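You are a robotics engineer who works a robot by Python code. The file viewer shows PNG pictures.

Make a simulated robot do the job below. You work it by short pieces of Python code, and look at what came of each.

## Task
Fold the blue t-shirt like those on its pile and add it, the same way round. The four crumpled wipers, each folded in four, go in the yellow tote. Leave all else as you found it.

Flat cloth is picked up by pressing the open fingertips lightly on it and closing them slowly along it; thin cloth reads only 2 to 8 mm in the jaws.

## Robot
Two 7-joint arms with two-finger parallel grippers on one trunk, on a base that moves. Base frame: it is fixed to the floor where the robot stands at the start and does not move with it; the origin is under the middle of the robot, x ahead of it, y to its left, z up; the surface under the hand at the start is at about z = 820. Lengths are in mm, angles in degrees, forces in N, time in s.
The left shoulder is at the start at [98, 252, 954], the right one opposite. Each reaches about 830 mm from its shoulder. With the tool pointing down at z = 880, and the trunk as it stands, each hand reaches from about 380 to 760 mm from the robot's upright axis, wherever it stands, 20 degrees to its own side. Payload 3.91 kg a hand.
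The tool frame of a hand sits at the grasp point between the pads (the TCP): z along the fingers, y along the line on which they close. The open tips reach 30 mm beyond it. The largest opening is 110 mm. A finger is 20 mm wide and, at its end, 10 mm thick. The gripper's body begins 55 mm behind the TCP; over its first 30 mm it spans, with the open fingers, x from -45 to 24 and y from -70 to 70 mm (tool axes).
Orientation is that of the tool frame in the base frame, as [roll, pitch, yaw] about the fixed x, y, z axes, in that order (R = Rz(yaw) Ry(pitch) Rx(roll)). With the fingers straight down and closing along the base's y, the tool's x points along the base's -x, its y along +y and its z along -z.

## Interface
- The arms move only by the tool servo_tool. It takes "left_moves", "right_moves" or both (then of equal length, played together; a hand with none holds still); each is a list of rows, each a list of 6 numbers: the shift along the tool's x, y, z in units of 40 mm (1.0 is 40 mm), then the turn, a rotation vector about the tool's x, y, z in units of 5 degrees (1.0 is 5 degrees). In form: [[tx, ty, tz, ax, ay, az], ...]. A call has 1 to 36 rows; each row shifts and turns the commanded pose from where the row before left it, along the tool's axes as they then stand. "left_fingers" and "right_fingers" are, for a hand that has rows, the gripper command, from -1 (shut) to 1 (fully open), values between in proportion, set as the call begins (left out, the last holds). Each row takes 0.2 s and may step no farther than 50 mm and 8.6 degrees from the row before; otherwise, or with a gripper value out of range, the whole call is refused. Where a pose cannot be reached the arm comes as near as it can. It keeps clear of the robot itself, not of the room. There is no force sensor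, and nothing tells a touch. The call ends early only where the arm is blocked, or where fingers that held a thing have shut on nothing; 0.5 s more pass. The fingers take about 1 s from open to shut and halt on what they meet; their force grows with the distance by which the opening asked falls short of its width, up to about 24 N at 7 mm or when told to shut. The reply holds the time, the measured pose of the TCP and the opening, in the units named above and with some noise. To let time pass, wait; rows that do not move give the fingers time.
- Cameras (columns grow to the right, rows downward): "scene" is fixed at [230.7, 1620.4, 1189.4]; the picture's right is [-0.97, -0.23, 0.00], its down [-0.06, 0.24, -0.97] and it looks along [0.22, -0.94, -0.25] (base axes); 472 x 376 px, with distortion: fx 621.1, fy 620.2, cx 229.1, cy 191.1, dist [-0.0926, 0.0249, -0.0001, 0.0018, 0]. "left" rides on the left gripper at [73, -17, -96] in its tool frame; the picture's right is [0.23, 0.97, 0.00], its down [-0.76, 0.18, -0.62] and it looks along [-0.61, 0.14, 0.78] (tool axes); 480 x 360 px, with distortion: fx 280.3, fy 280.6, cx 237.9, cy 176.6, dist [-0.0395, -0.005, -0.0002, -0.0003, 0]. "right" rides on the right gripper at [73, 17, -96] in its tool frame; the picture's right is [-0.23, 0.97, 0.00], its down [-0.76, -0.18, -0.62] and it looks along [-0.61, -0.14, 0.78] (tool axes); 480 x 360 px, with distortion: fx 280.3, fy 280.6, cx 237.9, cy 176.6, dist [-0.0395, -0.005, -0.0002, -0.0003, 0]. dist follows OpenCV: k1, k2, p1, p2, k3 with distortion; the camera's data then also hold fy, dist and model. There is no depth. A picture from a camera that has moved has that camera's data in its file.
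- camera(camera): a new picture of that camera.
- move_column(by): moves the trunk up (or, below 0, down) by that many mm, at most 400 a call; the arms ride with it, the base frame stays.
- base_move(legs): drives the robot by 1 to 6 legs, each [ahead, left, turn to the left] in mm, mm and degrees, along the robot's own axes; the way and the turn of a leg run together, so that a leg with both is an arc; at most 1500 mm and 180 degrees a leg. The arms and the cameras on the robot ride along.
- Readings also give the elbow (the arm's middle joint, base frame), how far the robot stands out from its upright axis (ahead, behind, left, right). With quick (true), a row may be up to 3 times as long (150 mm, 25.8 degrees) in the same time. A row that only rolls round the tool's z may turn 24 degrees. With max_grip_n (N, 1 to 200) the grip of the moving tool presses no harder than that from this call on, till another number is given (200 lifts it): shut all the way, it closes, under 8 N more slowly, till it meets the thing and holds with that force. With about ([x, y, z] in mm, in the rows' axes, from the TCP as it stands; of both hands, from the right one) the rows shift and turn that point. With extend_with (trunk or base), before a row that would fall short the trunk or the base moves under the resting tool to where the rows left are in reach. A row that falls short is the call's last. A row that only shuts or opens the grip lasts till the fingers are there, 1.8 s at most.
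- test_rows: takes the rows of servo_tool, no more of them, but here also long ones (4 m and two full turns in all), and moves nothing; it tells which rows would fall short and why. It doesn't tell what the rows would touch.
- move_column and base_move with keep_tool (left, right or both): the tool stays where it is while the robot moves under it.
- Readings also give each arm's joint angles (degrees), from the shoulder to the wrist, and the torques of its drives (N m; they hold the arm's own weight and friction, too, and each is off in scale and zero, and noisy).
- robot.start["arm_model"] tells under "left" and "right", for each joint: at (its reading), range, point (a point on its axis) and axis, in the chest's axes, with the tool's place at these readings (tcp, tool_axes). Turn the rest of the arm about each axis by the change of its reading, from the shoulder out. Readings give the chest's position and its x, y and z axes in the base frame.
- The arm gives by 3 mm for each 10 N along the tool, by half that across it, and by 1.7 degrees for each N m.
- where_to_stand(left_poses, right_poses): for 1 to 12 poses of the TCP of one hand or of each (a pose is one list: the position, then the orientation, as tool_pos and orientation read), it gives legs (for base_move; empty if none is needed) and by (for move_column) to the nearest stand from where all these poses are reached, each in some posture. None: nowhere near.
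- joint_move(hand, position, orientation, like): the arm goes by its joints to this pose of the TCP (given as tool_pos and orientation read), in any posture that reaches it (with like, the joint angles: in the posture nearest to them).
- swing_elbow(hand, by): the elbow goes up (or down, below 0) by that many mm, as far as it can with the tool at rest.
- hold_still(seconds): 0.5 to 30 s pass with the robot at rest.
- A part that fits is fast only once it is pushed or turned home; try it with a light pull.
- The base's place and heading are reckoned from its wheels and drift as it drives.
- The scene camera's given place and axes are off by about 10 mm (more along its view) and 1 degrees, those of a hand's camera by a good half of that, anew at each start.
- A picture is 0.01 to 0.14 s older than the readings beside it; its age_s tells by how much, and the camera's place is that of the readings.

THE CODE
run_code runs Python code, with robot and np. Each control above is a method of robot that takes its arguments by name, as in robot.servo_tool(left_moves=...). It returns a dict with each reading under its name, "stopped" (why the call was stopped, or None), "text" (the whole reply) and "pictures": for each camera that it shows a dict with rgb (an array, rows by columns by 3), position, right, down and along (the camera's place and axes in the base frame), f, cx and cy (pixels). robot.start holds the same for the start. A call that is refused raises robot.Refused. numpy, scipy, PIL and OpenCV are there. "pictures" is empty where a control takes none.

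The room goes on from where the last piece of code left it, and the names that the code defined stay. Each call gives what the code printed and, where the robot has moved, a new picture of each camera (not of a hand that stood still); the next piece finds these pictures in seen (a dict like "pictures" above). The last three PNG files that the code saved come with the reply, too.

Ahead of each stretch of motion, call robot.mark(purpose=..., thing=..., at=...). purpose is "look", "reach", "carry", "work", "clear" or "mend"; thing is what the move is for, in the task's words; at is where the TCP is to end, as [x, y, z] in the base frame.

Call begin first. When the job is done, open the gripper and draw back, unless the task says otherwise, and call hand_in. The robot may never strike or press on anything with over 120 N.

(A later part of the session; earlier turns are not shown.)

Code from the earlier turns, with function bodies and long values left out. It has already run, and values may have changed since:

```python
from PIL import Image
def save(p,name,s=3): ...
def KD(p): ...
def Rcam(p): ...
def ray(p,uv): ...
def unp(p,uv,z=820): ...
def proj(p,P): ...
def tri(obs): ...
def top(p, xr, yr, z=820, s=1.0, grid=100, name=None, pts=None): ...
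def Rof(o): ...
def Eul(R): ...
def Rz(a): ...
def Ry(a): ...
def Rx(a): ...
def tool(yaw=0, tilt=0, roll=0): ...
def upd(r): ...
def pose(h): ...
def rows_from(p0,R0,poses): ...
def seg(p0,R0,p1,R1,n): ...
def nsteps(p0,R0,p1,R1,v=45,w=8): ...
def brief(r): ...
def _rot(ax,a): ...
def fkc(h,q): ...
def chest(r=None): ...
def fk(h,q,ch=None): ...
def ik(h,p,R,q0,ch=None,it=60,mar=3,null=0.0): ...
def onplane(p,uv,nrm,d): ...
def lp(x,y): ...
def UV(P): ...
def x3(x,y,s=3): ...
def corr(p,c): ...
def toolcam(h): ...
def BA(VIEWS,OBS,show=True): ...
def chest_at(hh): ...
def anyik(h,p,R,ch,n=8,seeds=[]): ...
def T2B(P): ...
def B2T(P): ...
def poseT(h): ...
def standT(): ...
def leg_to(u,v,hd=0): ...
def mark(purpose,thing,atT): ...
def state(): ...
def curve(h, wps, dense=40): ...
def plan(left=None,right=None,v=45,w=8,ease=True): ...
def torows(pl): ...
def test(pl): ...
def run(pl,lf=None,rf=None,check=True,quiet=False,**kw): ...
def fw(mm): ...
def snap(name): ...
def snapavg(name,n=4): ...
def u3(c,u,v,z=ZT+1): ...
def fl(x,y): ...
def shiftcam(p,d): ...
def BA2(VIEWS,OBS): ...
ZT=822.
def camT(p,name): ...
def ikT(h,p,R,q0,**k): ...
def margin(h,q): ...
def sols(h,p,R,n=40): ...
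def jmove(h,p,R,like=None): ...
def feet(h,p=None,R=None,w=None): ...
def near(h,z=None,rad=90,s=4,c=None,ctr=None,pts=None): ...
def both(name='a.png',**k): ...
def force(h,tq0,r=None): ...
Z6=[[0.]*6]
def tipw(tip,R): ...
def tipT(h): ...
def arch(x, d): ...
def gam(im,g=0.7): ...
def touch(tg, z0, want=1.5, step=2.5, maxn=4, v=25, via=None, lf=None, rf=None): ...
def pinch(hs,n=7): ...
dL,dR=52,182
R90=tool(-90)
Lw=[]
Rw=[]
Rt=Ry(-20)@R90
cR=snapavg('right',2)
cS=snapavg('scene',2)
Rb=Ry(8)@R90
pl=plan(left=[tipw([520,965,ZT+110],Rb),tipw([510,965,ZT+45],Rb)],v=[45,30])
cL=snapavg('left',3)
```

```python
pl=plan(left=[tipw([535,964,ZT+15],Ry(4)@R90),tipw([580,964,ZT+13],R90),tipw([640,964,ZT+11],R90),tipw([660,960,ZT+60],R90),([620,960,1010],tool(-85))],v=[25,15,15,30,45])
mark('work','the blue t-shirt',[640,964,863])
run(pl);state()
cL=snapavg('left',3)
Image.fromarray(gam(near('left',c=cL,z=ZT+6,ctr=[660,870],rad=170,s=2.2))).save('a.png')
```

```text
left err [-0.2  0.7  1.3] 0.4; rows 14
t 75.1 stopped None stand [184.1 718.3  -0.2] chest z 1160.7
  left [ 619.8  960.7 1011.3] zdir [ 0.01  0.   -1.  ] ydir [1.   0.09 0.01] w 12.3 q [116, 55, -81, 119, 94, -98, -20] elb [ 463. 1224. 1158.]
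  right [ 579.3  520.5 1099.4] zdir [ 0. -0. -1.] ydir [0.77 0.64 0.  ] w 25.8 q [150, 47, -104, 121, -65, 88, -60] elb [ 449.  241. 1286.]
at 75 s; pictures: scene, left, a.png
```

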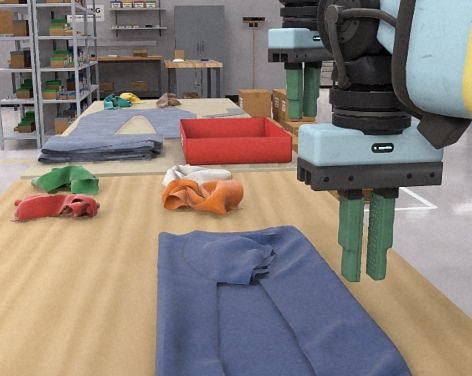

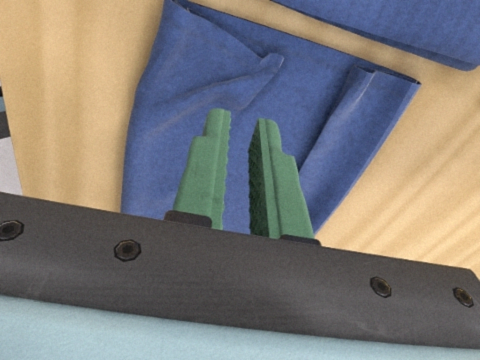

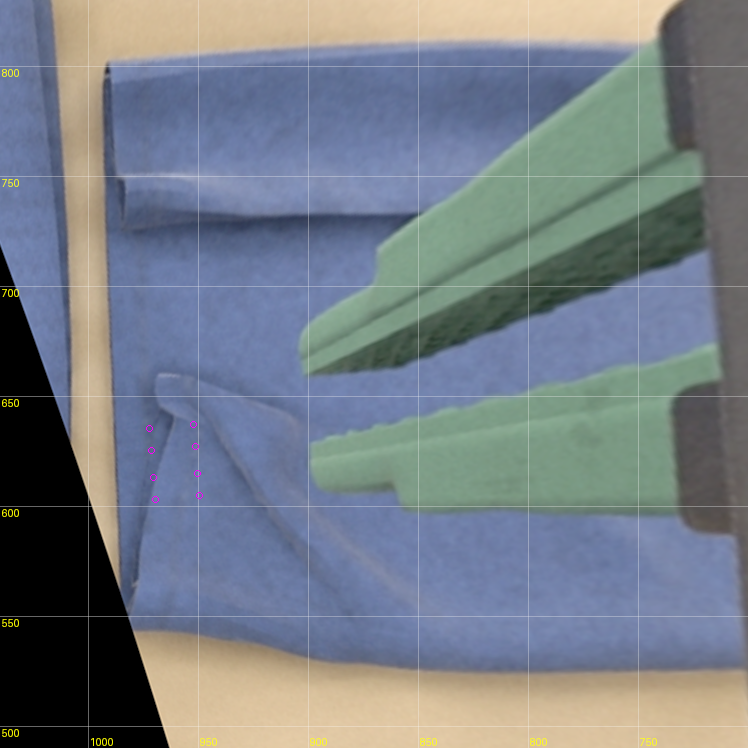

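```python
def mapto(stand,pose_):
    # a T pose as seen from a planned stand -> the same pose relative to the present stand
    s=standT();R=Rz(s[2]-stand[2]);p,Rr=pose_
    return R@(np.array(p,float)-[stand[0],stand[1],0])+[s[0],s[1],0],(None if Rr is None else R@Rr)
def test_at(segs):
    # segs: list of (stand, {hand:[poses]}) ; one long row per pose
    pl={}
    for stand,d in segs:
        for h,x in d.items(): pl.setdefault(h,[]).extend([mapto(stand,q) for q in x])
    return test(pl)
def halfarc(u,vf,d,fs,yaw=0,a0=0,a1=20):
    out=[]
    for f in fs:
        a=a0+(a1-a0)*(f+1)/2
        out.append(tipw([u,vf+f*d,ZT+12+arch(f*d,d)],Rx(-a)@tool(yaw)))
    return out
for hd,u0,v0,v1 in ((35,250,290,680),(28,250,330,720),(40,240,270,660),(20,250,380,760)):
    f1=[-1,-0.8,-0.5,-0.25,0];f2=[0,0.3,0.6,0.85,1]
    segs=[((u0,v0,hd),{'left':[([560,340,1000],tool(0))]+halfarc(562,650,320,f1),'right':[([790,340,1000],tool(0))]+halfarc(790,650,320,f1)}),
          ((u0,v1,hd),{'left':halfarc(562,650,320,f2),'right':halfarc(790,650,320,f2)})]
    print(hd,u0,v0,v1,test_at(segs))
```

```text
35 250 290 680 left hand would fall short: row 7, 8 (row 7: the arm would meet the robot's body; short by 53.0 mm and 0.0 degrees; another posture of the arm reaches the last pose; with extend_with the robot looks for a place from which the rows are in reach)
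right hand would fall short: row 6, 7, 11 (row 6: the arm would meet the robot's body; short by 61.0 mm and 1.0 degrees; the last pose is in reach with the trunk moved by -50.0 mm; with extend_with the robot looks for a place from which the rows are in reach)
28 250 330 720 left hand would fall short: row 7, 8 (row 7: the arm would meet the robot's body; short by 55.0 mm and 0.0 degrees; another posture of the arm reaches the last pose; with extend_with the robot looks for a place from which the rows are in reach)
right hand would fall short: row 6, 7, 11 (row 6: the arm would meet the robot's body; short by 66.0 mm and 2.0 degrees; the last pose is in reach with the trunk moved by -50.0 mm; with extend_with the robot looks for a place from which the rows are in reach)
40 240 270 660 left hand would fall short: row 7, 8 (row 7: the arm would meet the robot's body; short by 72.0 mm and 0.0 degrees; another posture of the arm reaches the last pose; with extend_with the robot looks for a place from which the rows are in reach)
right hand would fall short: row 6, 7, 11 (row 6: the arm is stretched; short by 58.0 mm and 1.0 degrees; the last pose is in reach with the trunk moved by -50.0 mm; with extend_with the robot looks for a place from which the rows are in reach)
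20 250 380 760 left hand would fall short: row 7, 8, 9, 10 (row 7: the arm would meet the robot's body; short by 50.0 mm and 0.0 degrees; another posture of the arm reaches the last pose; with extend_with the robot looks for a place from which the rows are in reach)
right hand would fall short: row 6, 7, 11 (row 6: the arm would meet the robot's body; short by 73.0 mm and 2.0 degrees; the last pose is in reach with the trunk moved by -100.0 mm; with extend_with the robot looks for a place from which the rows are in reach)
at 75 s; pictures: scene
```

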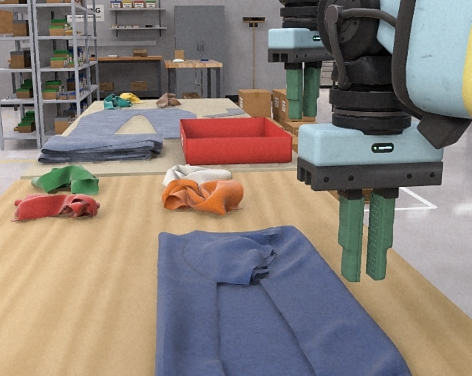

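```python
def hf(u,v,h,a=0,yaw=0): return tipw([u,v,ZT+h],Rx(-a)@tool(yaw))
print((Rx(-20)@tool(0))[:,2])
for hd,u0,v0 in ((35,250,280),(30,240,280),(28,220,290)):
    v1=v0+340
    A=lambda u:[hf(u,340,150),hf(u,340,5),hf(u,385,125),hf(u,480,230)]
    B=lambda u:[hf(u,820,230),hf(u,915,130,10),hf(u,965,30,20)]
    segs=[((u0,v0,hd),{'left':A(562),'right':A(790)}),((u0,v1,hd),{'left':B(562),'right':B(790)})]
    print(hd,u0,v0,v1,test_at(segs))
```

```text
[ 0.         -0.34202014 -0.93969262]
35 250 280 620 right hand would fall short: row 7 (row 7: the arm is stretched; short by 71.0 mm and 6.0 degrees; no clear posture reaches the last pose from here; it does with the base 100.0 mm ahead and 0.0 to the left and the trunk moved by -150.0; with extend_with the robot looks for a place from which the rows are in reach)
30 240 280 620 right hand would fall short: row 6, 7 (row 6: the arm would meet the robot's body; short by 3.0 mm and 0.0 degrees; no clear posture reaches the last pose from here; it does with the base 71.0 mm ahead and 71.0 to the left and the trunk moved by -150.0; with extend_with the robot looks for a place from which the rows are in reach)
28 220 290 630 right hand would fall short: row 6, 7 (row 6: the arm is stretched; short by 21.0 mm and 1.0 degrees; no clear posture reaches the last pose from here; it does with the base 200.0 mm ahead and 0.0 to the left; with extend_with the robot looks for a place from which the rows are in reach)
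at 75 s; pictures: scene
```

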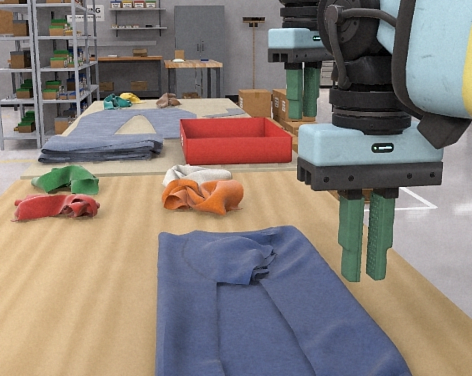

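```python
for hd,u0,v0,ride,a in ((35,280,310,370,15),(30,280,320,370,15),(38,280,300,380,15),(30,270,340,370,15),(33,290,330,380,15)):
    v1=v0+ride
    A=lambda u:[hf(u,340,150),hf(u,340,5),hf(u,380,120),hf(u,650-ride/2,220)]
    B=lambda u:[hf(u,650+ride/2,220),hf(u,920,125,a/2),hf(u,965,30,a)]
    segs=[((u0,v0,hd),{'left':A(562),'right':A(790)}),((u0,v1,hd),{'left':B(562),'right':B(790)})]
    print(hd,u0,v0,v1,test_at(segs))
```

```text
35 280 310 680 every row is in reach
30 280 320 690 every row is in reach
38 280 300 680 every row is in reach
30 270 340 710 every row is in reach
33 290 330 710 left hand would fall short: row 1 (row 1: the arm would meet the robot's body; short by 33.0 mm and 4.0 degrees; another posture of the arm reaches the last pose; with extend_with the robot looks for a place from which the rows are in reach)
at 75 s; pictures: scene
```

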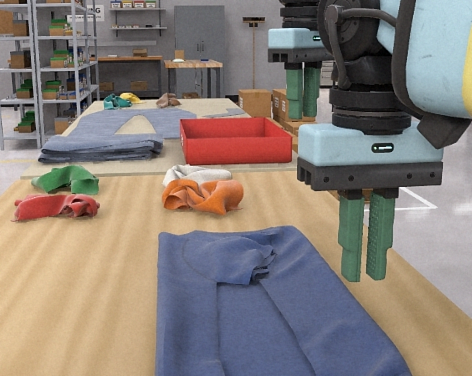

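```python
mark('reach','the blue t-shirt',[790,345,900])
upd(robot.base_move(legs=[leg_to(280,320,32)]));state()
pl=plan(left=[hf(565,400,170),hf(565,345,95)],right=[hf(785,350,170),hf(788,350,95)])
run(pl,lf=fw(40),rf=fw(40));state()
both(rad=90,z=ZT+6)
```

```text
t 79.2 stopped None stand [270.5 336.8  31.4] chest z 1160.7
  left [ 515.6  771.9 1010.4] zdir [ 0.  0. -1.] ydir [0.8 0.6 0. ] w 12.3 q [116, 55, -81, 119, 94, -98, -20] elb [ 244.  912. 1157.]
  right [ 713.3  376.5 1099.9] zdir [ 0.  0. -1.] ydir [0.31 0.95 0.  ] w 25.8 q [150, 47, -104, 121, -65, 88, -60] elb [ 749.   70. 1286.]
left err [ 0.4 -0.6  0.5] 0.2; right err [ 0.4 -0.9  0. ] 0.3; rows 13
t 82.3 stopped None stand [270.7 336.6  31.4] chest z 1160.9
  left [565.4 344.4 947.5] zdir [ 0.  0. -1.] ydir [-0.  1.  0.] w 40.2 q [117, -15, -94, 104, 91, -86, 87] elb [ 520.  648. 1160.]
  right [788.4 349.1 947. ] zdir [ 0.  0. -1.] ydir [0. 1. 0.] w 39.9 q [132, 54, -113, 117, -86, 77, -88] elb [ 768.   48. 1204.]
at 82 s; pictures: scene, right, left, a.png
```

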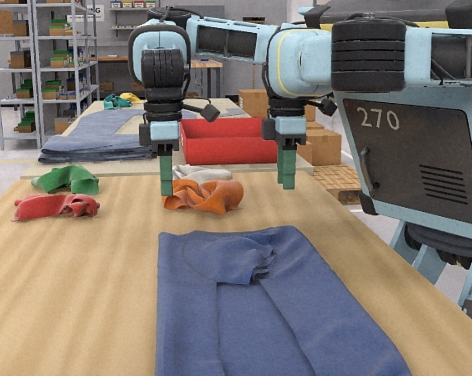

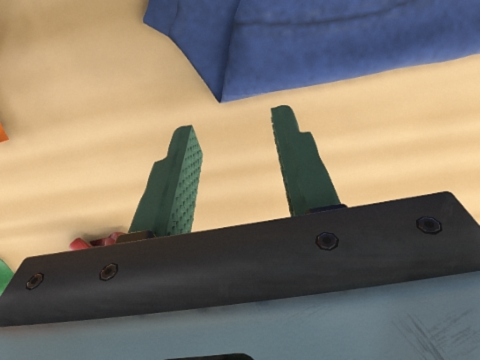

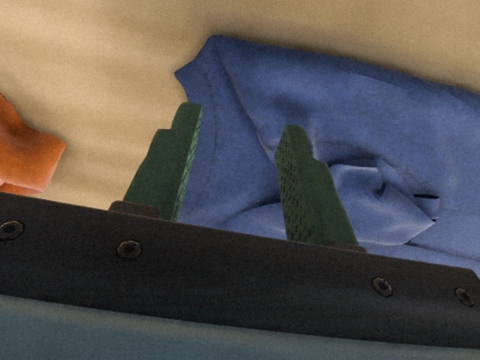

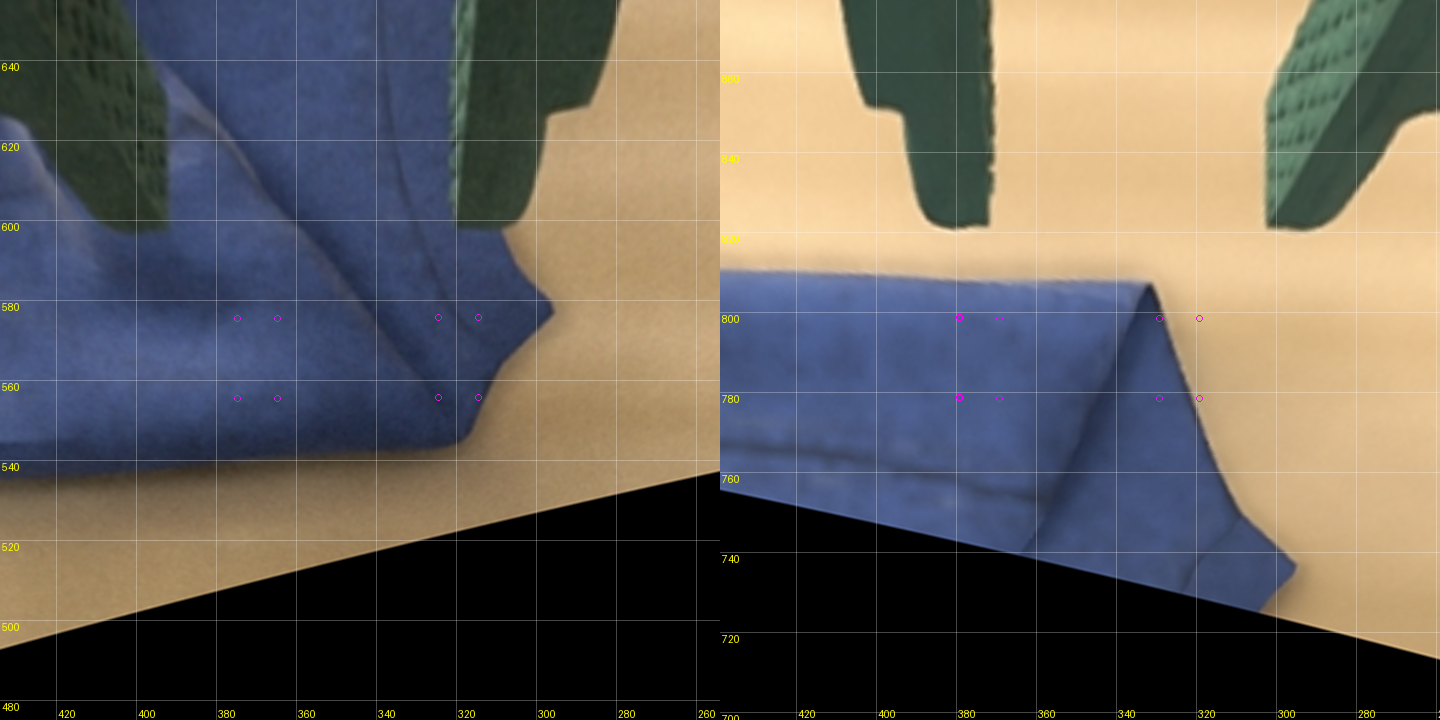

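```python
cS=snap('scene');print('chest corner',onplane(cS,[(375,212),(350,165),(420,225)],np.array([0,1.,0]),420).round(0))
gL=np.array([559,347.]);gR=np.array([792,354.]);Rg=Rx(4)@tool(0)
mark('reach','the blue t-shirt',[*gR,856])
z=touch({'left':(gL,Rg),'right':(gR,Rg)},{'left':823.5,'right':826},want=2)
if z:
    mark('work','the blue t-shirt',[*gR,856]);pinch(['left','right']);state()
```

```text
chest corner [[420. 420. 884.]
 [469. 420. 971.]
 [333. 420. 857.]]
give {'left': np.float64(0.5), 'right': np.float64(1.0)} tip z {'left': np.float64(824.0), 'right': np.float64(827.0)}
give {'left': np.float64(2.7), 'right': np.float64(2.6)} tip z {'left': np.float64(823.7), 'right': np.float64(826.1)}
pinch {'left': 15.9, 'right': 14.1} None 87.2
t 87.2 stopped None stand [270.7 336.6  31.4] chest z 1160.7
  left [558.5 343.7 853.5] zdir [ 0.    0.06 -1.  ] ydir [0.   1.   0.06] w 15.9 q [104, -17, -102, 100, 78, -87, 87] elb [ 516.  634. 1085.]
  right [791.1 353.4 856.2] zdir [ 0.    0.07 -1.  ] ydir [-0.01  1.    0.07] w 14.1 q [121, 53, -116, 114, -96, 65, -88] elb [ 774.   54. 1161.]
at 87 s; pictures: scene, right, left
```

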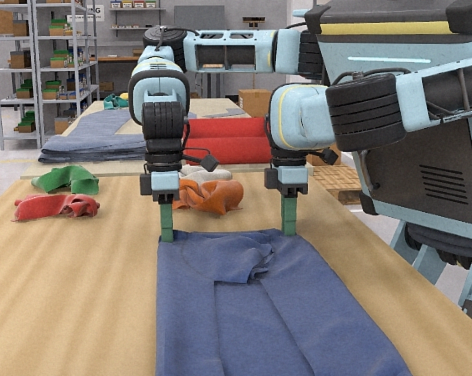

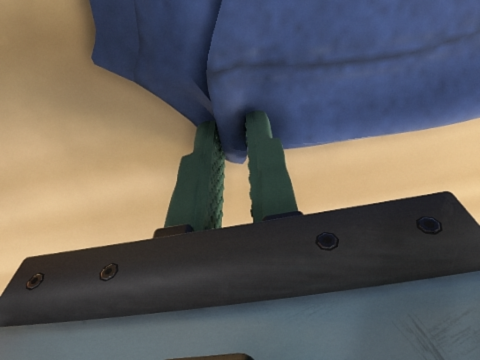

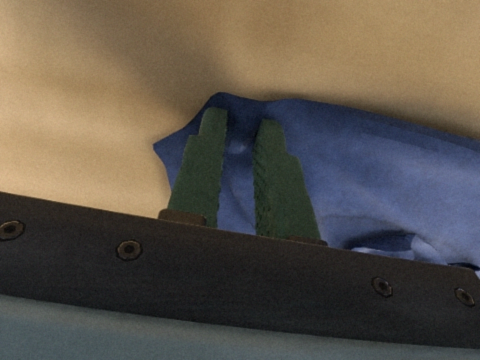

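```python
pinch(['left','right'],200)
pl=plan(left=[hf(560,350,40,-3),hf(560,385,125,0),hf(558,465,220,3)],right=[hf(791,355,40,-3),hf(791,390,125,0),hf(790,470,220,3)],v=[20,30,30])
run(pl);state()
```

```text
pinch {'left': 7.5, 'right': 7.8} None 88.1
left err [ 1.  -0.3 -2.4] 0.4; right err [ 1.3  0.5 -3.5] 0.6; rows 11
t 90.8 stopped None stand [270.7 336.6  31.4] chest z 1161.1
  left [ 559.   466.2 1069.6] zdir [-0.   -0.05 -1.  ] ydir [-0.    1.   -0.05] w 2.4 q [122, 7, -76, 115, 103, -98, 78] elb [ 469.  763. 1199.]
  right [ 791.3  472.  1068.5] zdir [-0.01 -0.06 -1.  ] ydir [-0.    1.   -0.06] w 6.9 q [139, 30, -105, 93, -70, 90, -90] elb [ 768.  176. 1265.]
at 91 s; pictures: scene, right, left
```

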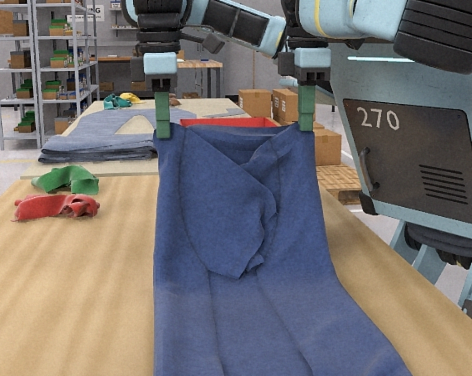

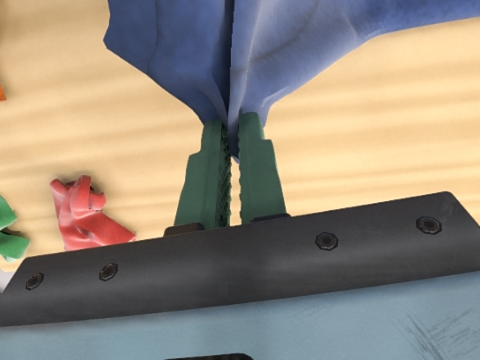

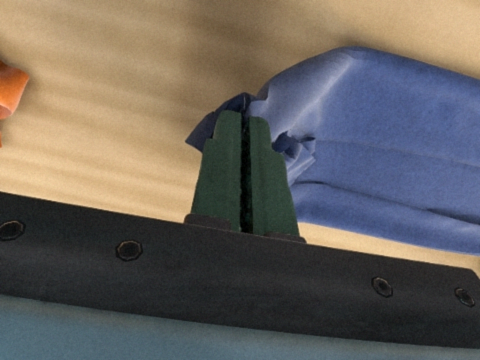

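```python
s=standT()
mark('work','the blue t-shirt',[790,840,1070])
upd(robot.base_move(legs=[leg_to(s[0],s[1]+370,s[2])]));state()
cL=snapavg('left',2);cR=snapavg('right',2)
Image.fromarray(gam(np.hstack([top(cL,(480,900),(650,1150),z=ZT+4,s=1.4,grid=50),top(cR,(700,1120),(650,1150),z=ZT+4,s=1.4,grid=50)]))).save('a.png')
```

```text
t 94.8 stopped None stand [276.2 701.5  31.6] chest z 1161.3
  left [ 566.3  834.8 1069.5] zdir [-0.   -0.04 -1.  ] ydir [-0.    1.   -0.04] w 2.4 q [122, 7, -76, 115, 103, -98, 78] elb [ 477. 1132. 1199.]
  right [ 798.9  840.6 1068.3] zdir [-0.01 -0.06 -1.  ] ydir [-0.    1.   -0.06] w 6.9 q [139, 30, -105, 93, -70, 90, -89] elb [ 776.  545. 1265.]
at 95 s; pictures: scene, right, left, a.png
```

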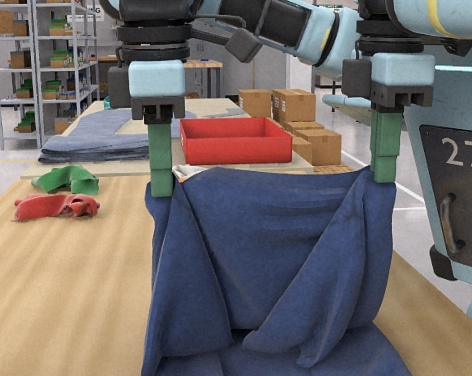

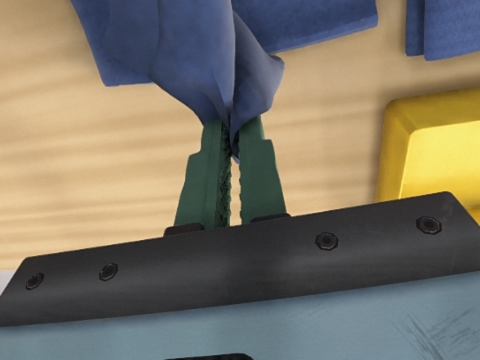

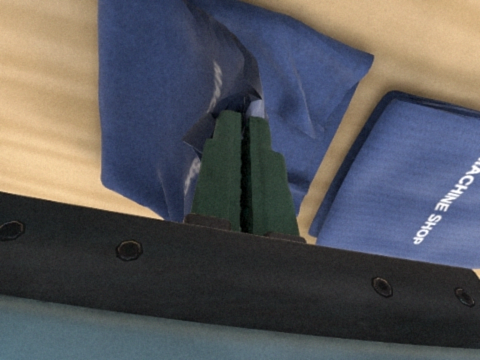

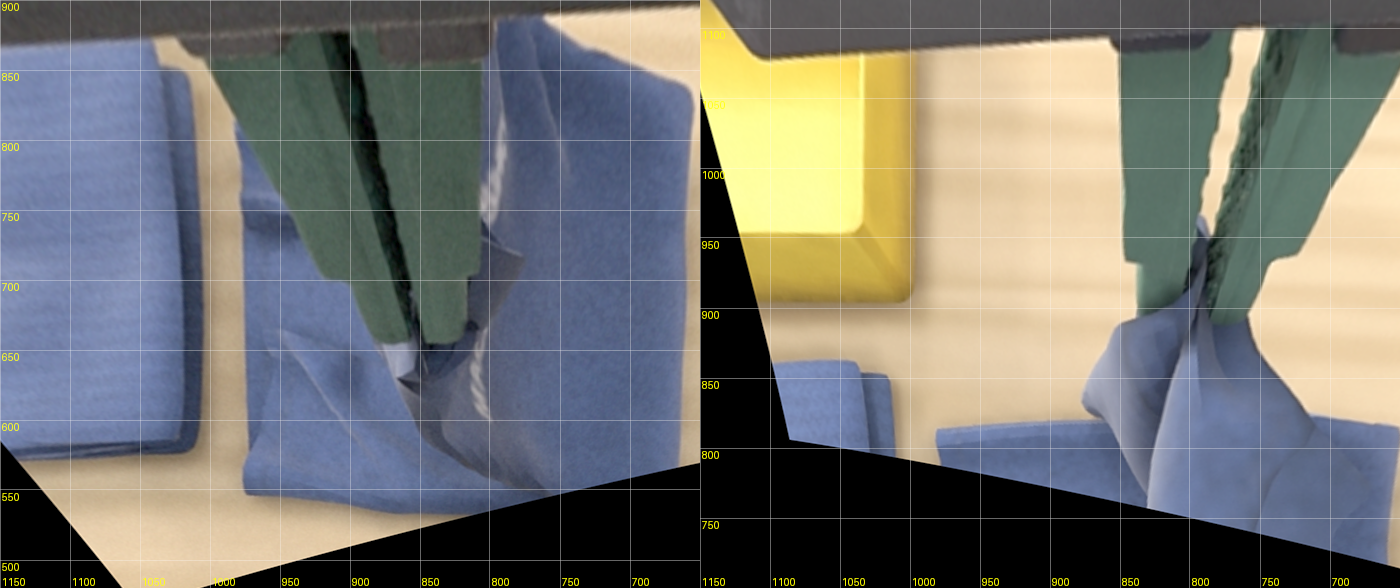

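```python
pl=plan(left=[hf(565,895,140,9),hf(565,932,32,18)],right=[hf(799,900,140,9),hf(799,937,32,18)],v=25)
mark('work','the blue t-shirt',pl['right'][-1][0])
run(pl);state()
cL=snapavg('left',2);cR=snapavg('right',2)
save(gam(cL['rgb'][:250]),'l.png',2);save(gam(cR['rgb'][:250]),'r.png',2)
```

```text
left err [ 0.2  1.  -0.1] 0.3; right err [-0.3  0.9  0.5] 0.3; rows 10
t 97.6 stopped None stand [276.2 701.9  31.6] chest z 1161.8
  left [565.2 942.3 882.4] zdir [-0.   -0.31 -0.95] ydir [ 0.    0.95 -0.31] w 2.4 q [96, 33, -86, 118, 84, -78, 52] elb [ 358. 1229. 1059.]
  right [798.7 947.2 883. ] zdir [ 0.   -0.31 -0.95] ydir [-0.    0.95 -0.31] w 6.9 q [117, 0, -114, 54, -76, 89, -97] elb [ 733.  717. 1152.]
at 98 s; pictures: scene, right, left, l.png, r.png
```

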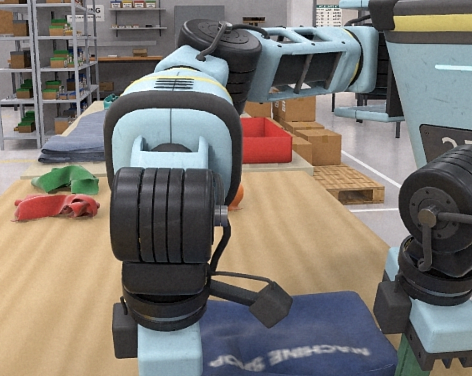

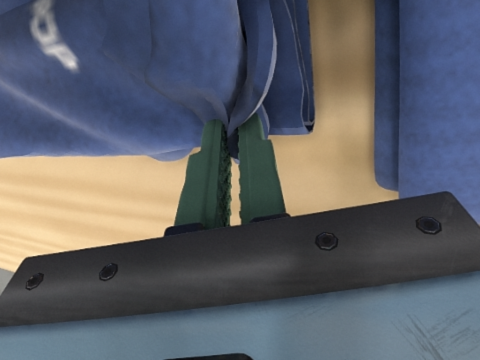

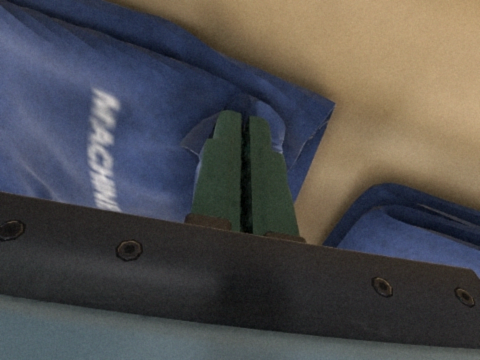

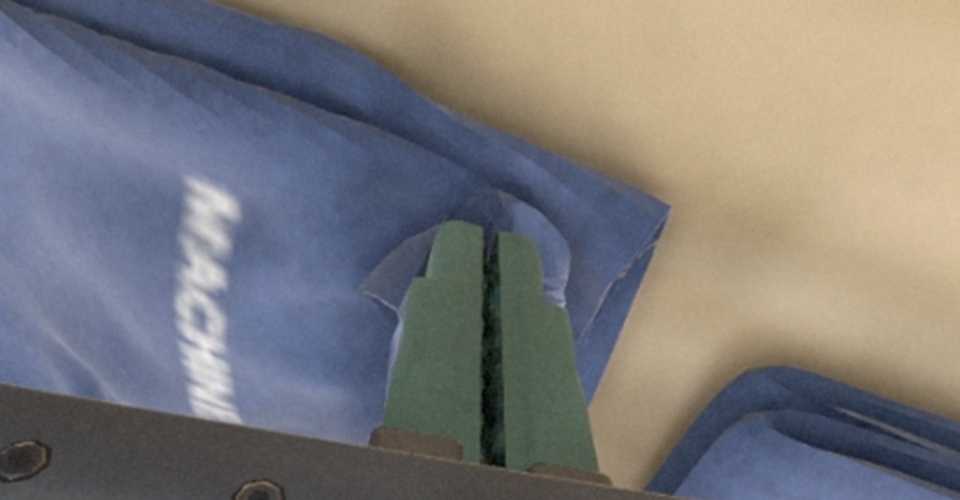

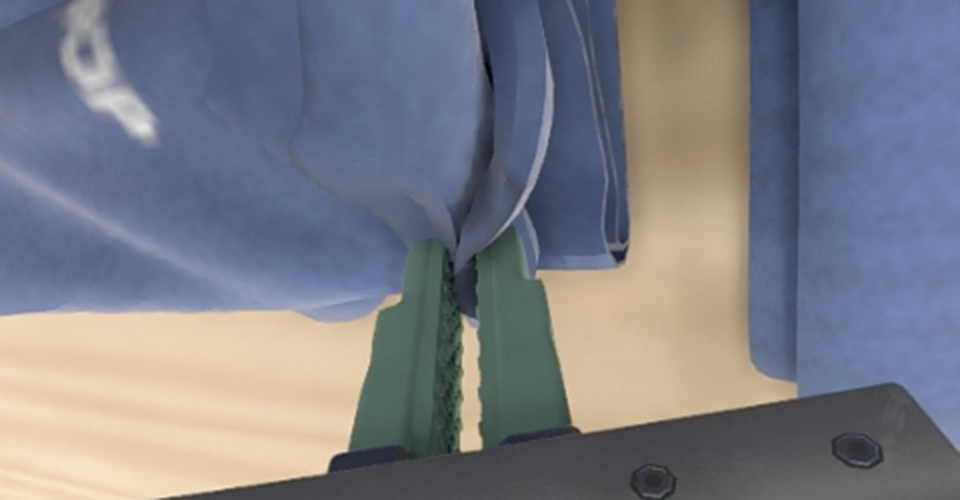

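```python
mark('clear','the blue t-shirt',[780,960,1020])
upd(robot.servo_tool(left_moves=Z6,right_moves=Z6,left_fingers=fw(34),right_fingers=fw(34)))
pl=plan(left=[hf(565,945,22,12),hf(565,980,20,5),hf(560,992,60,0),hf(520,930,190,0)],right=[hf(797,948,22,12),hf(797,980,20,5),hf(795,992,60,0),hf(740,930,190,0)],v=[15,15,25,45])
run(pl);state()
cL=snapavg('left',2);cR=snapavg('right',2)
Image.fromarray(gam(np.hstack([top(cL,(480,880),(620,1120),z=ZT+15,s=1.5,grid=50),top(cR,(680,1080),(620,1120),z=ZT+15,s=1.5,grid=50)]))).save('a.png')
```

```text
left err [-0.6 -1.  -0.2] 0.2; right err [-0.3  0.4 -0.9] 0.2; rows 10
t 105.5 stopped None stand [276.2 701.9  31.6] chest z 1160.6
  left [ 519.4  929.  1041.8] zdir [ 0.  0. -1.] ydir [-0.  1.  0.] w 34.2 q [118, 25, -76, 129, 101, -100, 74] elb [ 410. 1210. 1173.]
  right [ 739.7  930.4 1041.1] zdir [-0. -0. -1.] ydir [ 0.  1. -0.] w 33.9 q [135, 17, -103, 88, -71, 84, -80] elb [ 764.  624. 1254.]
at 105 s; pictures: scene, right, left, a.png
```

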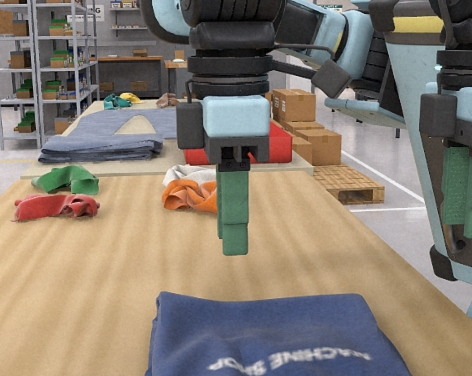

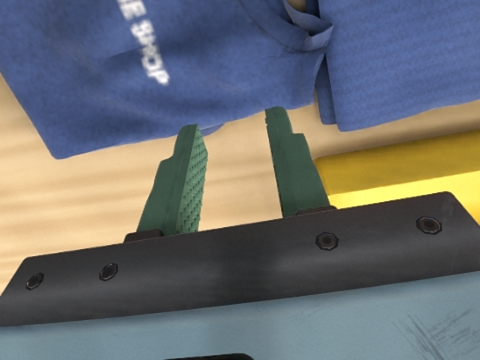

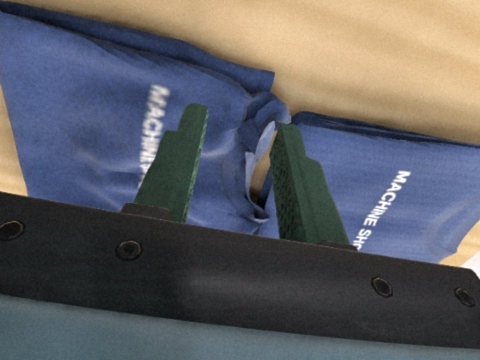

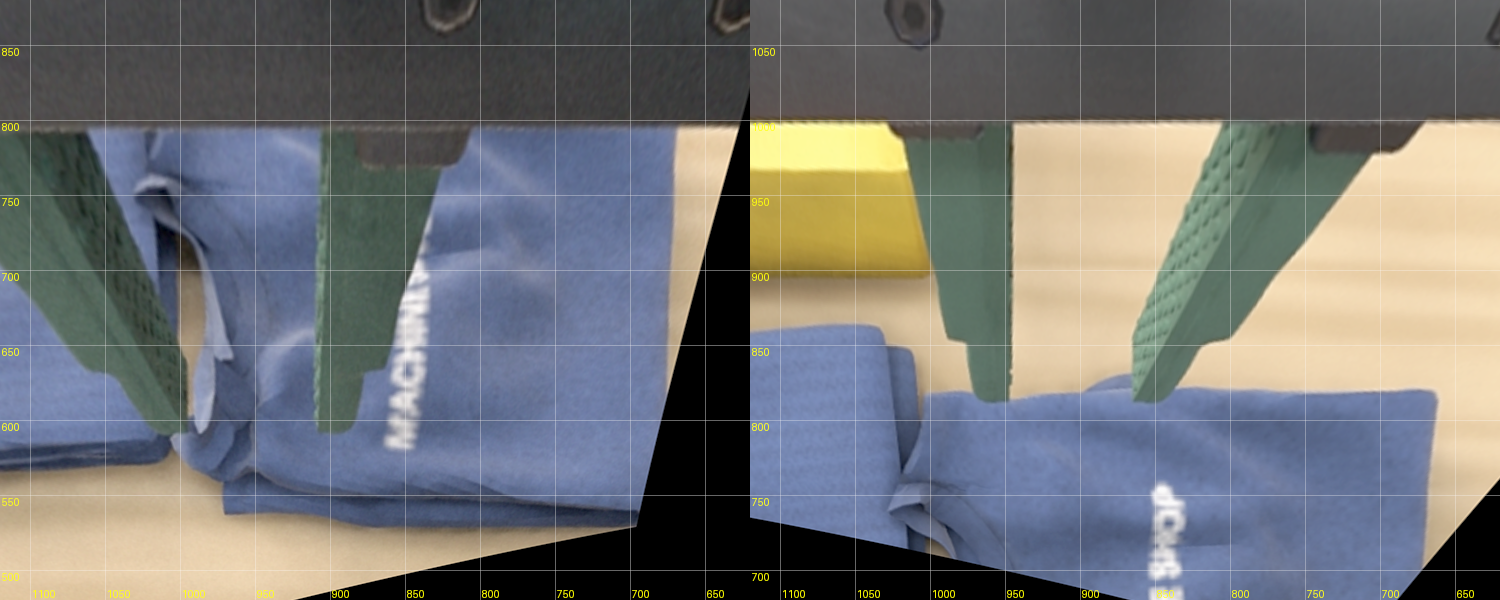

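```python
cL5,cR5=cL,cR
s=standT();A=lambda u:[hf(u,925,60),hf(u,925,5),hf(u,900,130),hf(u,845,285)]
B=lambda u:[hf(u,1020,285),hf(u,1020,255),hf(u,1150,170,-10),hf(u,1272,45,-20)]
for du,dv in((15,175),(25,200)):
    print(test_at([(s,{'left':A(582),'right':A(788)}),((s[0]+du,s[1]+dv,s[2]),{'left':B(612),'right':B(818)})]))
save(cL5['rgb'][:260],'l.png',3)
```

```text
every row is in reach
every row is in reach
at 105 s; pictures: scene, l.png
```

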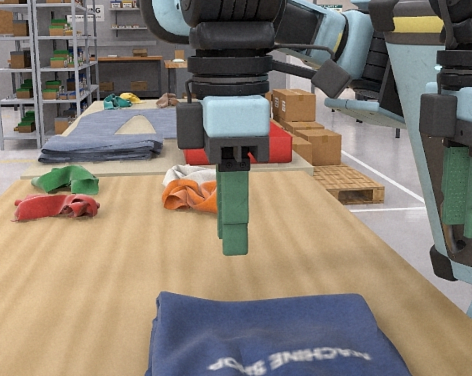

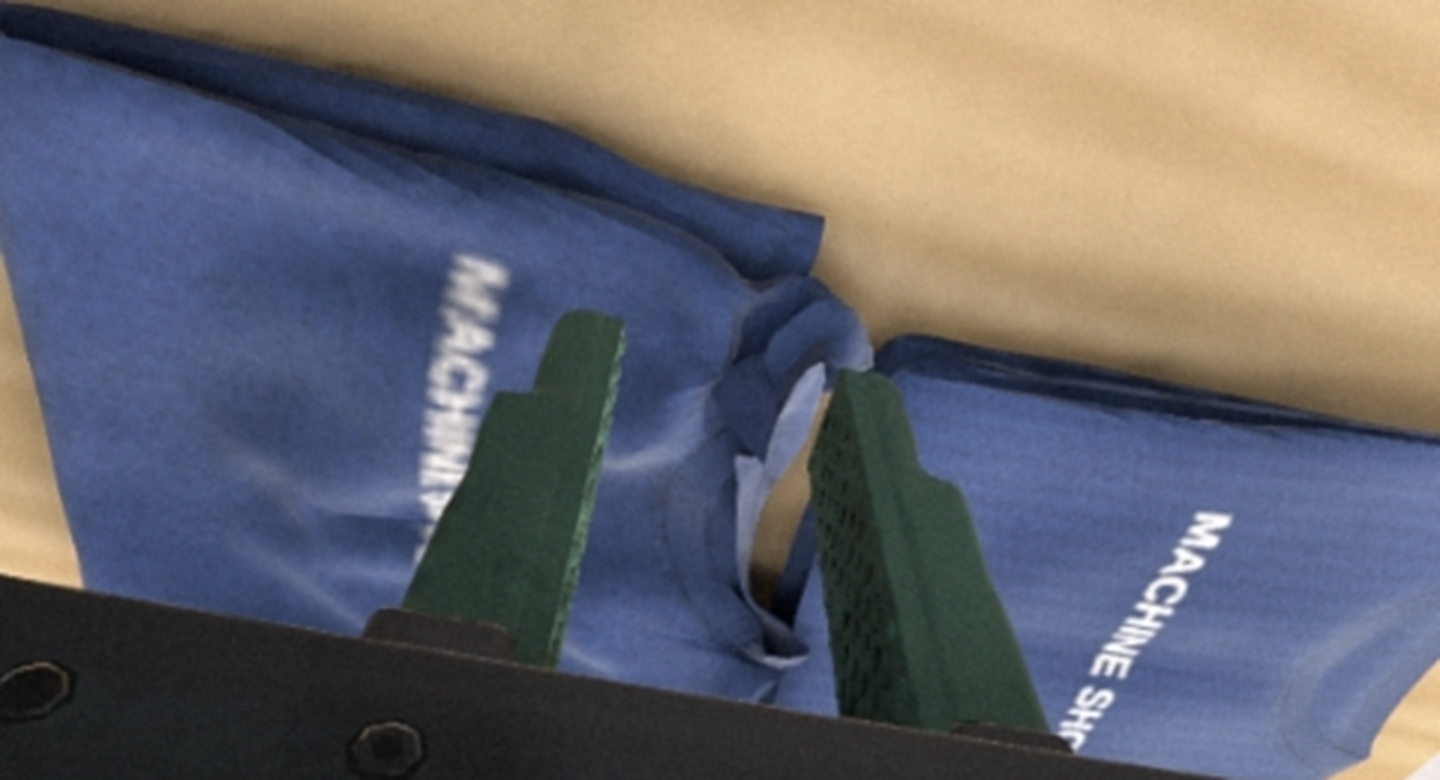

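```python
gL=np.array([582,914.]);gR=np.array([787,918.])
mark('reach','the blue t-shirt',[*gR,858])
z=touch({'left':(gL,tool(0)),'right':(gR,tool(0))},{'left':825,'right':827.5},want=2.2,via={'left':[hf(*gL,70)],'right':[hf(*gR,70)]},lf=fw(76),rf=fw(76))
if z:
    mark('carry','the blue t-shirt',[*gR,858]);pinch(['left','right']);pinch(['left','right'],200);state()
```

```text
give {'left': np.float64(5.3), 'right': np.float64(5.1)} tip z {'left': np.float64(830.3), 'right': np.float64(832.6)}
pinch {'left': 35.4, 'right': 33.9} None 112.4
pinch {'left': 14.7, 'right': 15.9} None 113.7
t 113.7 stopped None stand [276.2 701.9  31.6] chest z 1162.2
  left [583.3 913.4 860.8] zdir [ 0.01  0.   -1.  ] ydir [0. 1. 0.] w 14.7 q [102, 18, -95, 114, 74, -87, 65] elb [ 429. 1180. 1074.]
  right [786.8 918.4 863.8] zdir [ 0. -0. -1.] ydir [ 0.  1. -0.] w 15.9 q [118, 17, -112, 82, -84, 70, -86] elb [ 778.  629. 1158.]
at 114 s; pictures: scene, right, left
```

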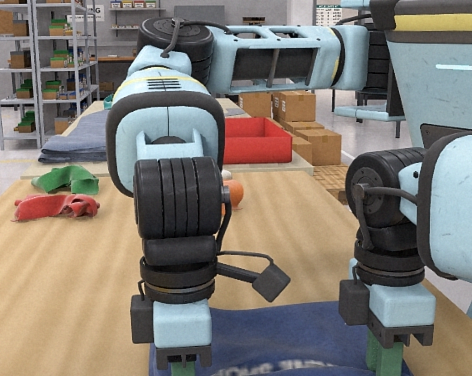

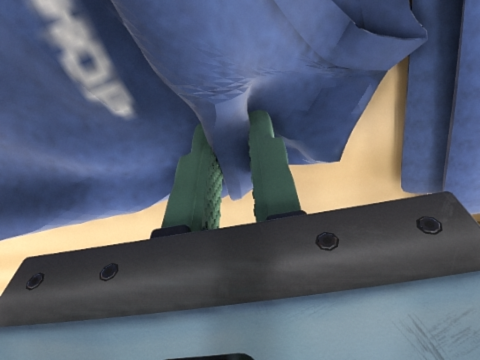

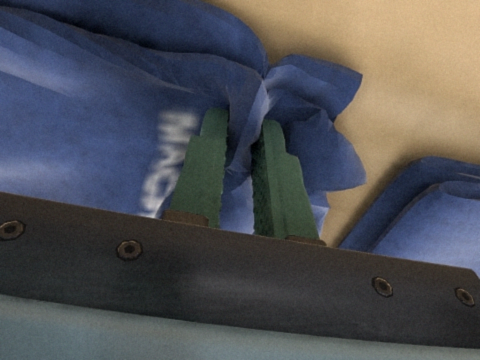

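```python
pl=plan(left=[hf(582,912,45),hf(582,895,140),hf(583,850,280)],right=[hf(787,915,45),hf(787,897,140),hf(788,850,280)],v=[18,28,28])
mark('carry','the blue t-shirt',[818,1270,900])
run(pl);state()
cS=snapavg('scene',2);save(cS['rgb'],'s.png',2)
```

```text
left err [ 1.3  2.1 -6.1] 0.4; right err [ 1.8 -0.2 -5.8] 0.3; rows 12
t 117.7 stopped None stand [276.2 701.9  31.6] chest z 1161.2
  left [ 584.3  852.1 1125.9] zdir [-0.01 -0.   -1.  ] ydir [ 0.  1. -0.] w 12.3 q [133, 8, -77, 107, 111, -99, 71] elb [ 462. 1129. 1258.]
  right [ 789.8  849.8 1126.2] zdir [-0. -0. -1.] ydir [-0.  1. -0.] w 15.6 q [143, 30, -101, 91, -66, 93, -90] elb [ 766.  543. 1290.]
at 119 s; pictures: scene, right, left, s.png
```

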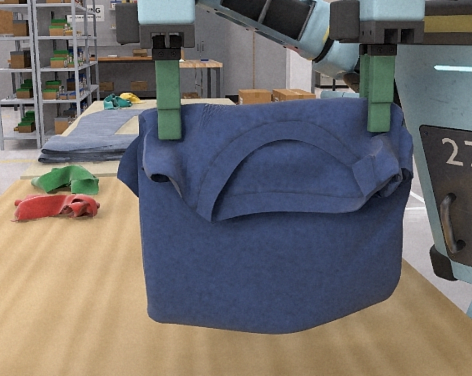

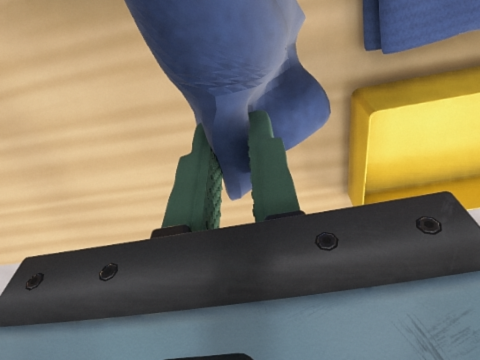

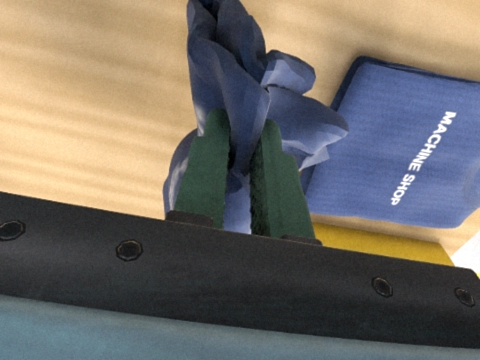

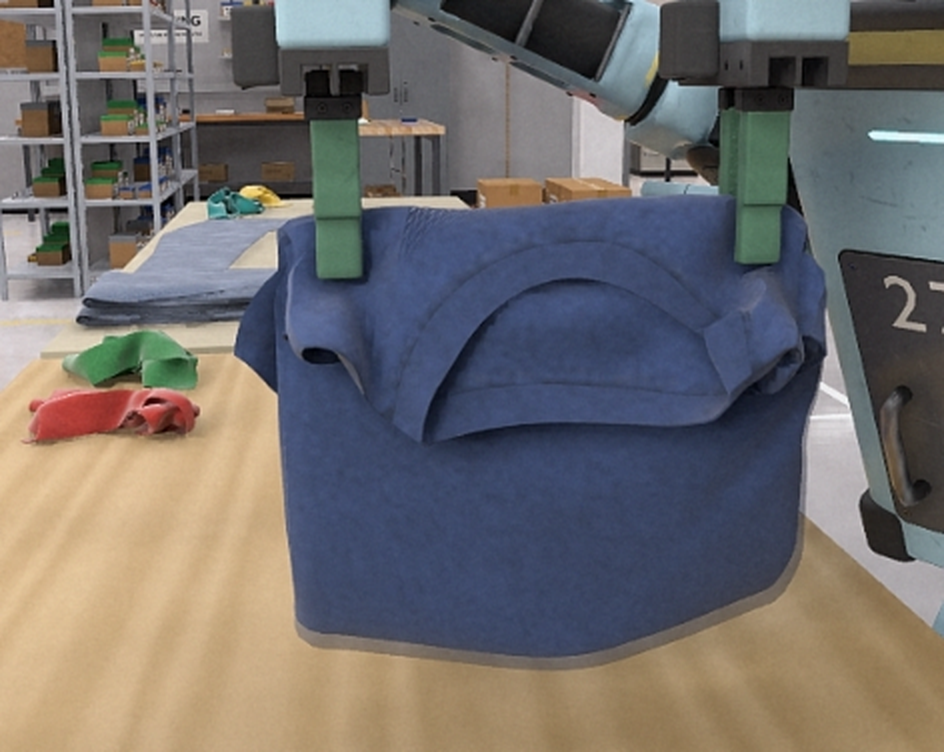

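```python
cS=snap('scene');print('hang',onplane(cS,[(150,317),(280,333),(392,296),(213,220),(340,211),(170,139),(379,131)],np.array([0,1.,0]),850).round(0))
cL=snapavg('left',2)
def ncc(a,b):
    a=a.astype(float).mean(2);b=b.astype(float).mean(2);a-=a.mean();b-=b.mean();return (a*b).sum()/np.sqrt((a*a).sum()*(b*b).sum())
for z in range(838,876,4): print(z,round(ncc(top(cL,(610,730),(1140,1210),z=z,grid=0),top(cL5,(610,730),(1140,1210),z=z,grid=0)),2),end='; ')
Image.fromarray(gam(top(cL,(500,950),(950,1450),z=856,s=1.8,grid=50))).save('a.png')
```

```text
hang [[ 811.  850.  904.]
 [ 674.  850.  877.]
 [ 552.  850.  913.]
 [ 744.  850. 1006.]
 [ 614.  850. 1010.]
 [ 785.  850. 1089.]
 [ 576.  850. 1092.]]
838 0.69; 842 0.78; 846 0.88; 850 0.91; 854 0.84; 858 0.73; 862 0.65; 866 0.62; 870 0.59; 874 0.57;
at 120 s; pictures: a.png
```

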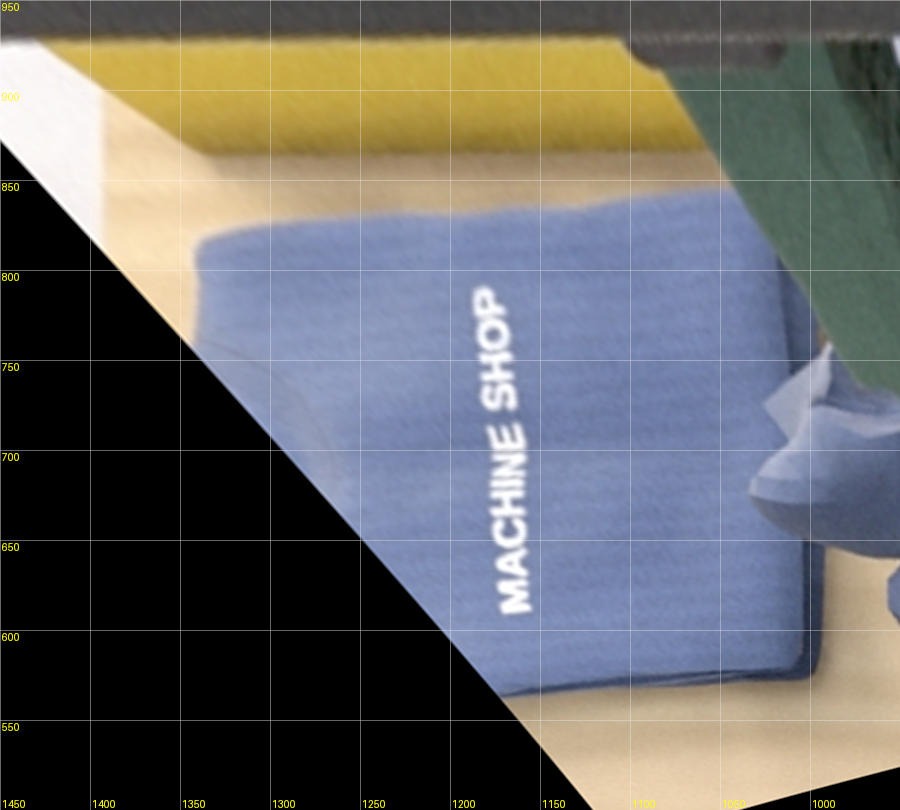

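```python
s=standT()
upd(robot.base_move(legs=[leg_to(s[0]+18,s[1]+172,s[2])]));state()
def two(v,h,a,uL=601,uR=807): return hf(uL,v,h,a),hf(uR,v,h,a)
w=[two(1070,262,0),two(1092,228,-4),two(1150,192,-14),two(1215,152,-26),two(1258,116,-36)]
pl=plan(left=[x[0] for x in w],right=[x[1] for x in w],v=22)
run(pl);state()
cL=snapavg('left',2);cR=snapavg('right',2)
save(gam(cL['rgb'][:250]),'l.png',2);save(gam(cR['rgb'][:250]),'r.png',2)
```

```text
t 123.1 stopped stopped in leg 1: the robot was blocked; the commanded pose is now the measured one stand [300.5 874.   31.3] chest z 1161.0
  left [ 604.7 1022.4 1126.3] zdir [-0. -0. -1.] ydir [ 0.01  1.   -0.  ] w 12.3 q [132, 8, -77, 107, 111, -99, 71] elb [ 484. 1300. 1258.]
  right [ 810.3 1019.8 1126.2] zdir [-0. -0. -1.] ydir [-0.  1. -0.] w 15.6 q [143, 30, -101, 91, -66, 93, -90] elb [ 786.  714. 1289.]
left err [-0.3 -0.3  0. ] 0.2; right err [-0.1 -1.  -0.5] 0.4; rows 14
t 127.0 stopped None stand [300.5 874.   31.3] chest z 1161.0
  left [ 600.7 1240.   962.3] zdir [-0.    0.59 -0.81] ydir [0.   0.81 0.59] w 11.7 q [131, 21, -113, 118, 79, -101, 63] elb [ 438. 1366. 1227.]
  right [ 806.9 1239.4  961.8] zdir [ 0.    0.59 -0.81] ydir [-0.01  0.81  0.59] w 15.0 q [118, 13, -101, 75, -87, 45, -87] elb [ 789.  823. 1162.]
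at 128 s; pictures: scene, right, left, l.png, r.png
```

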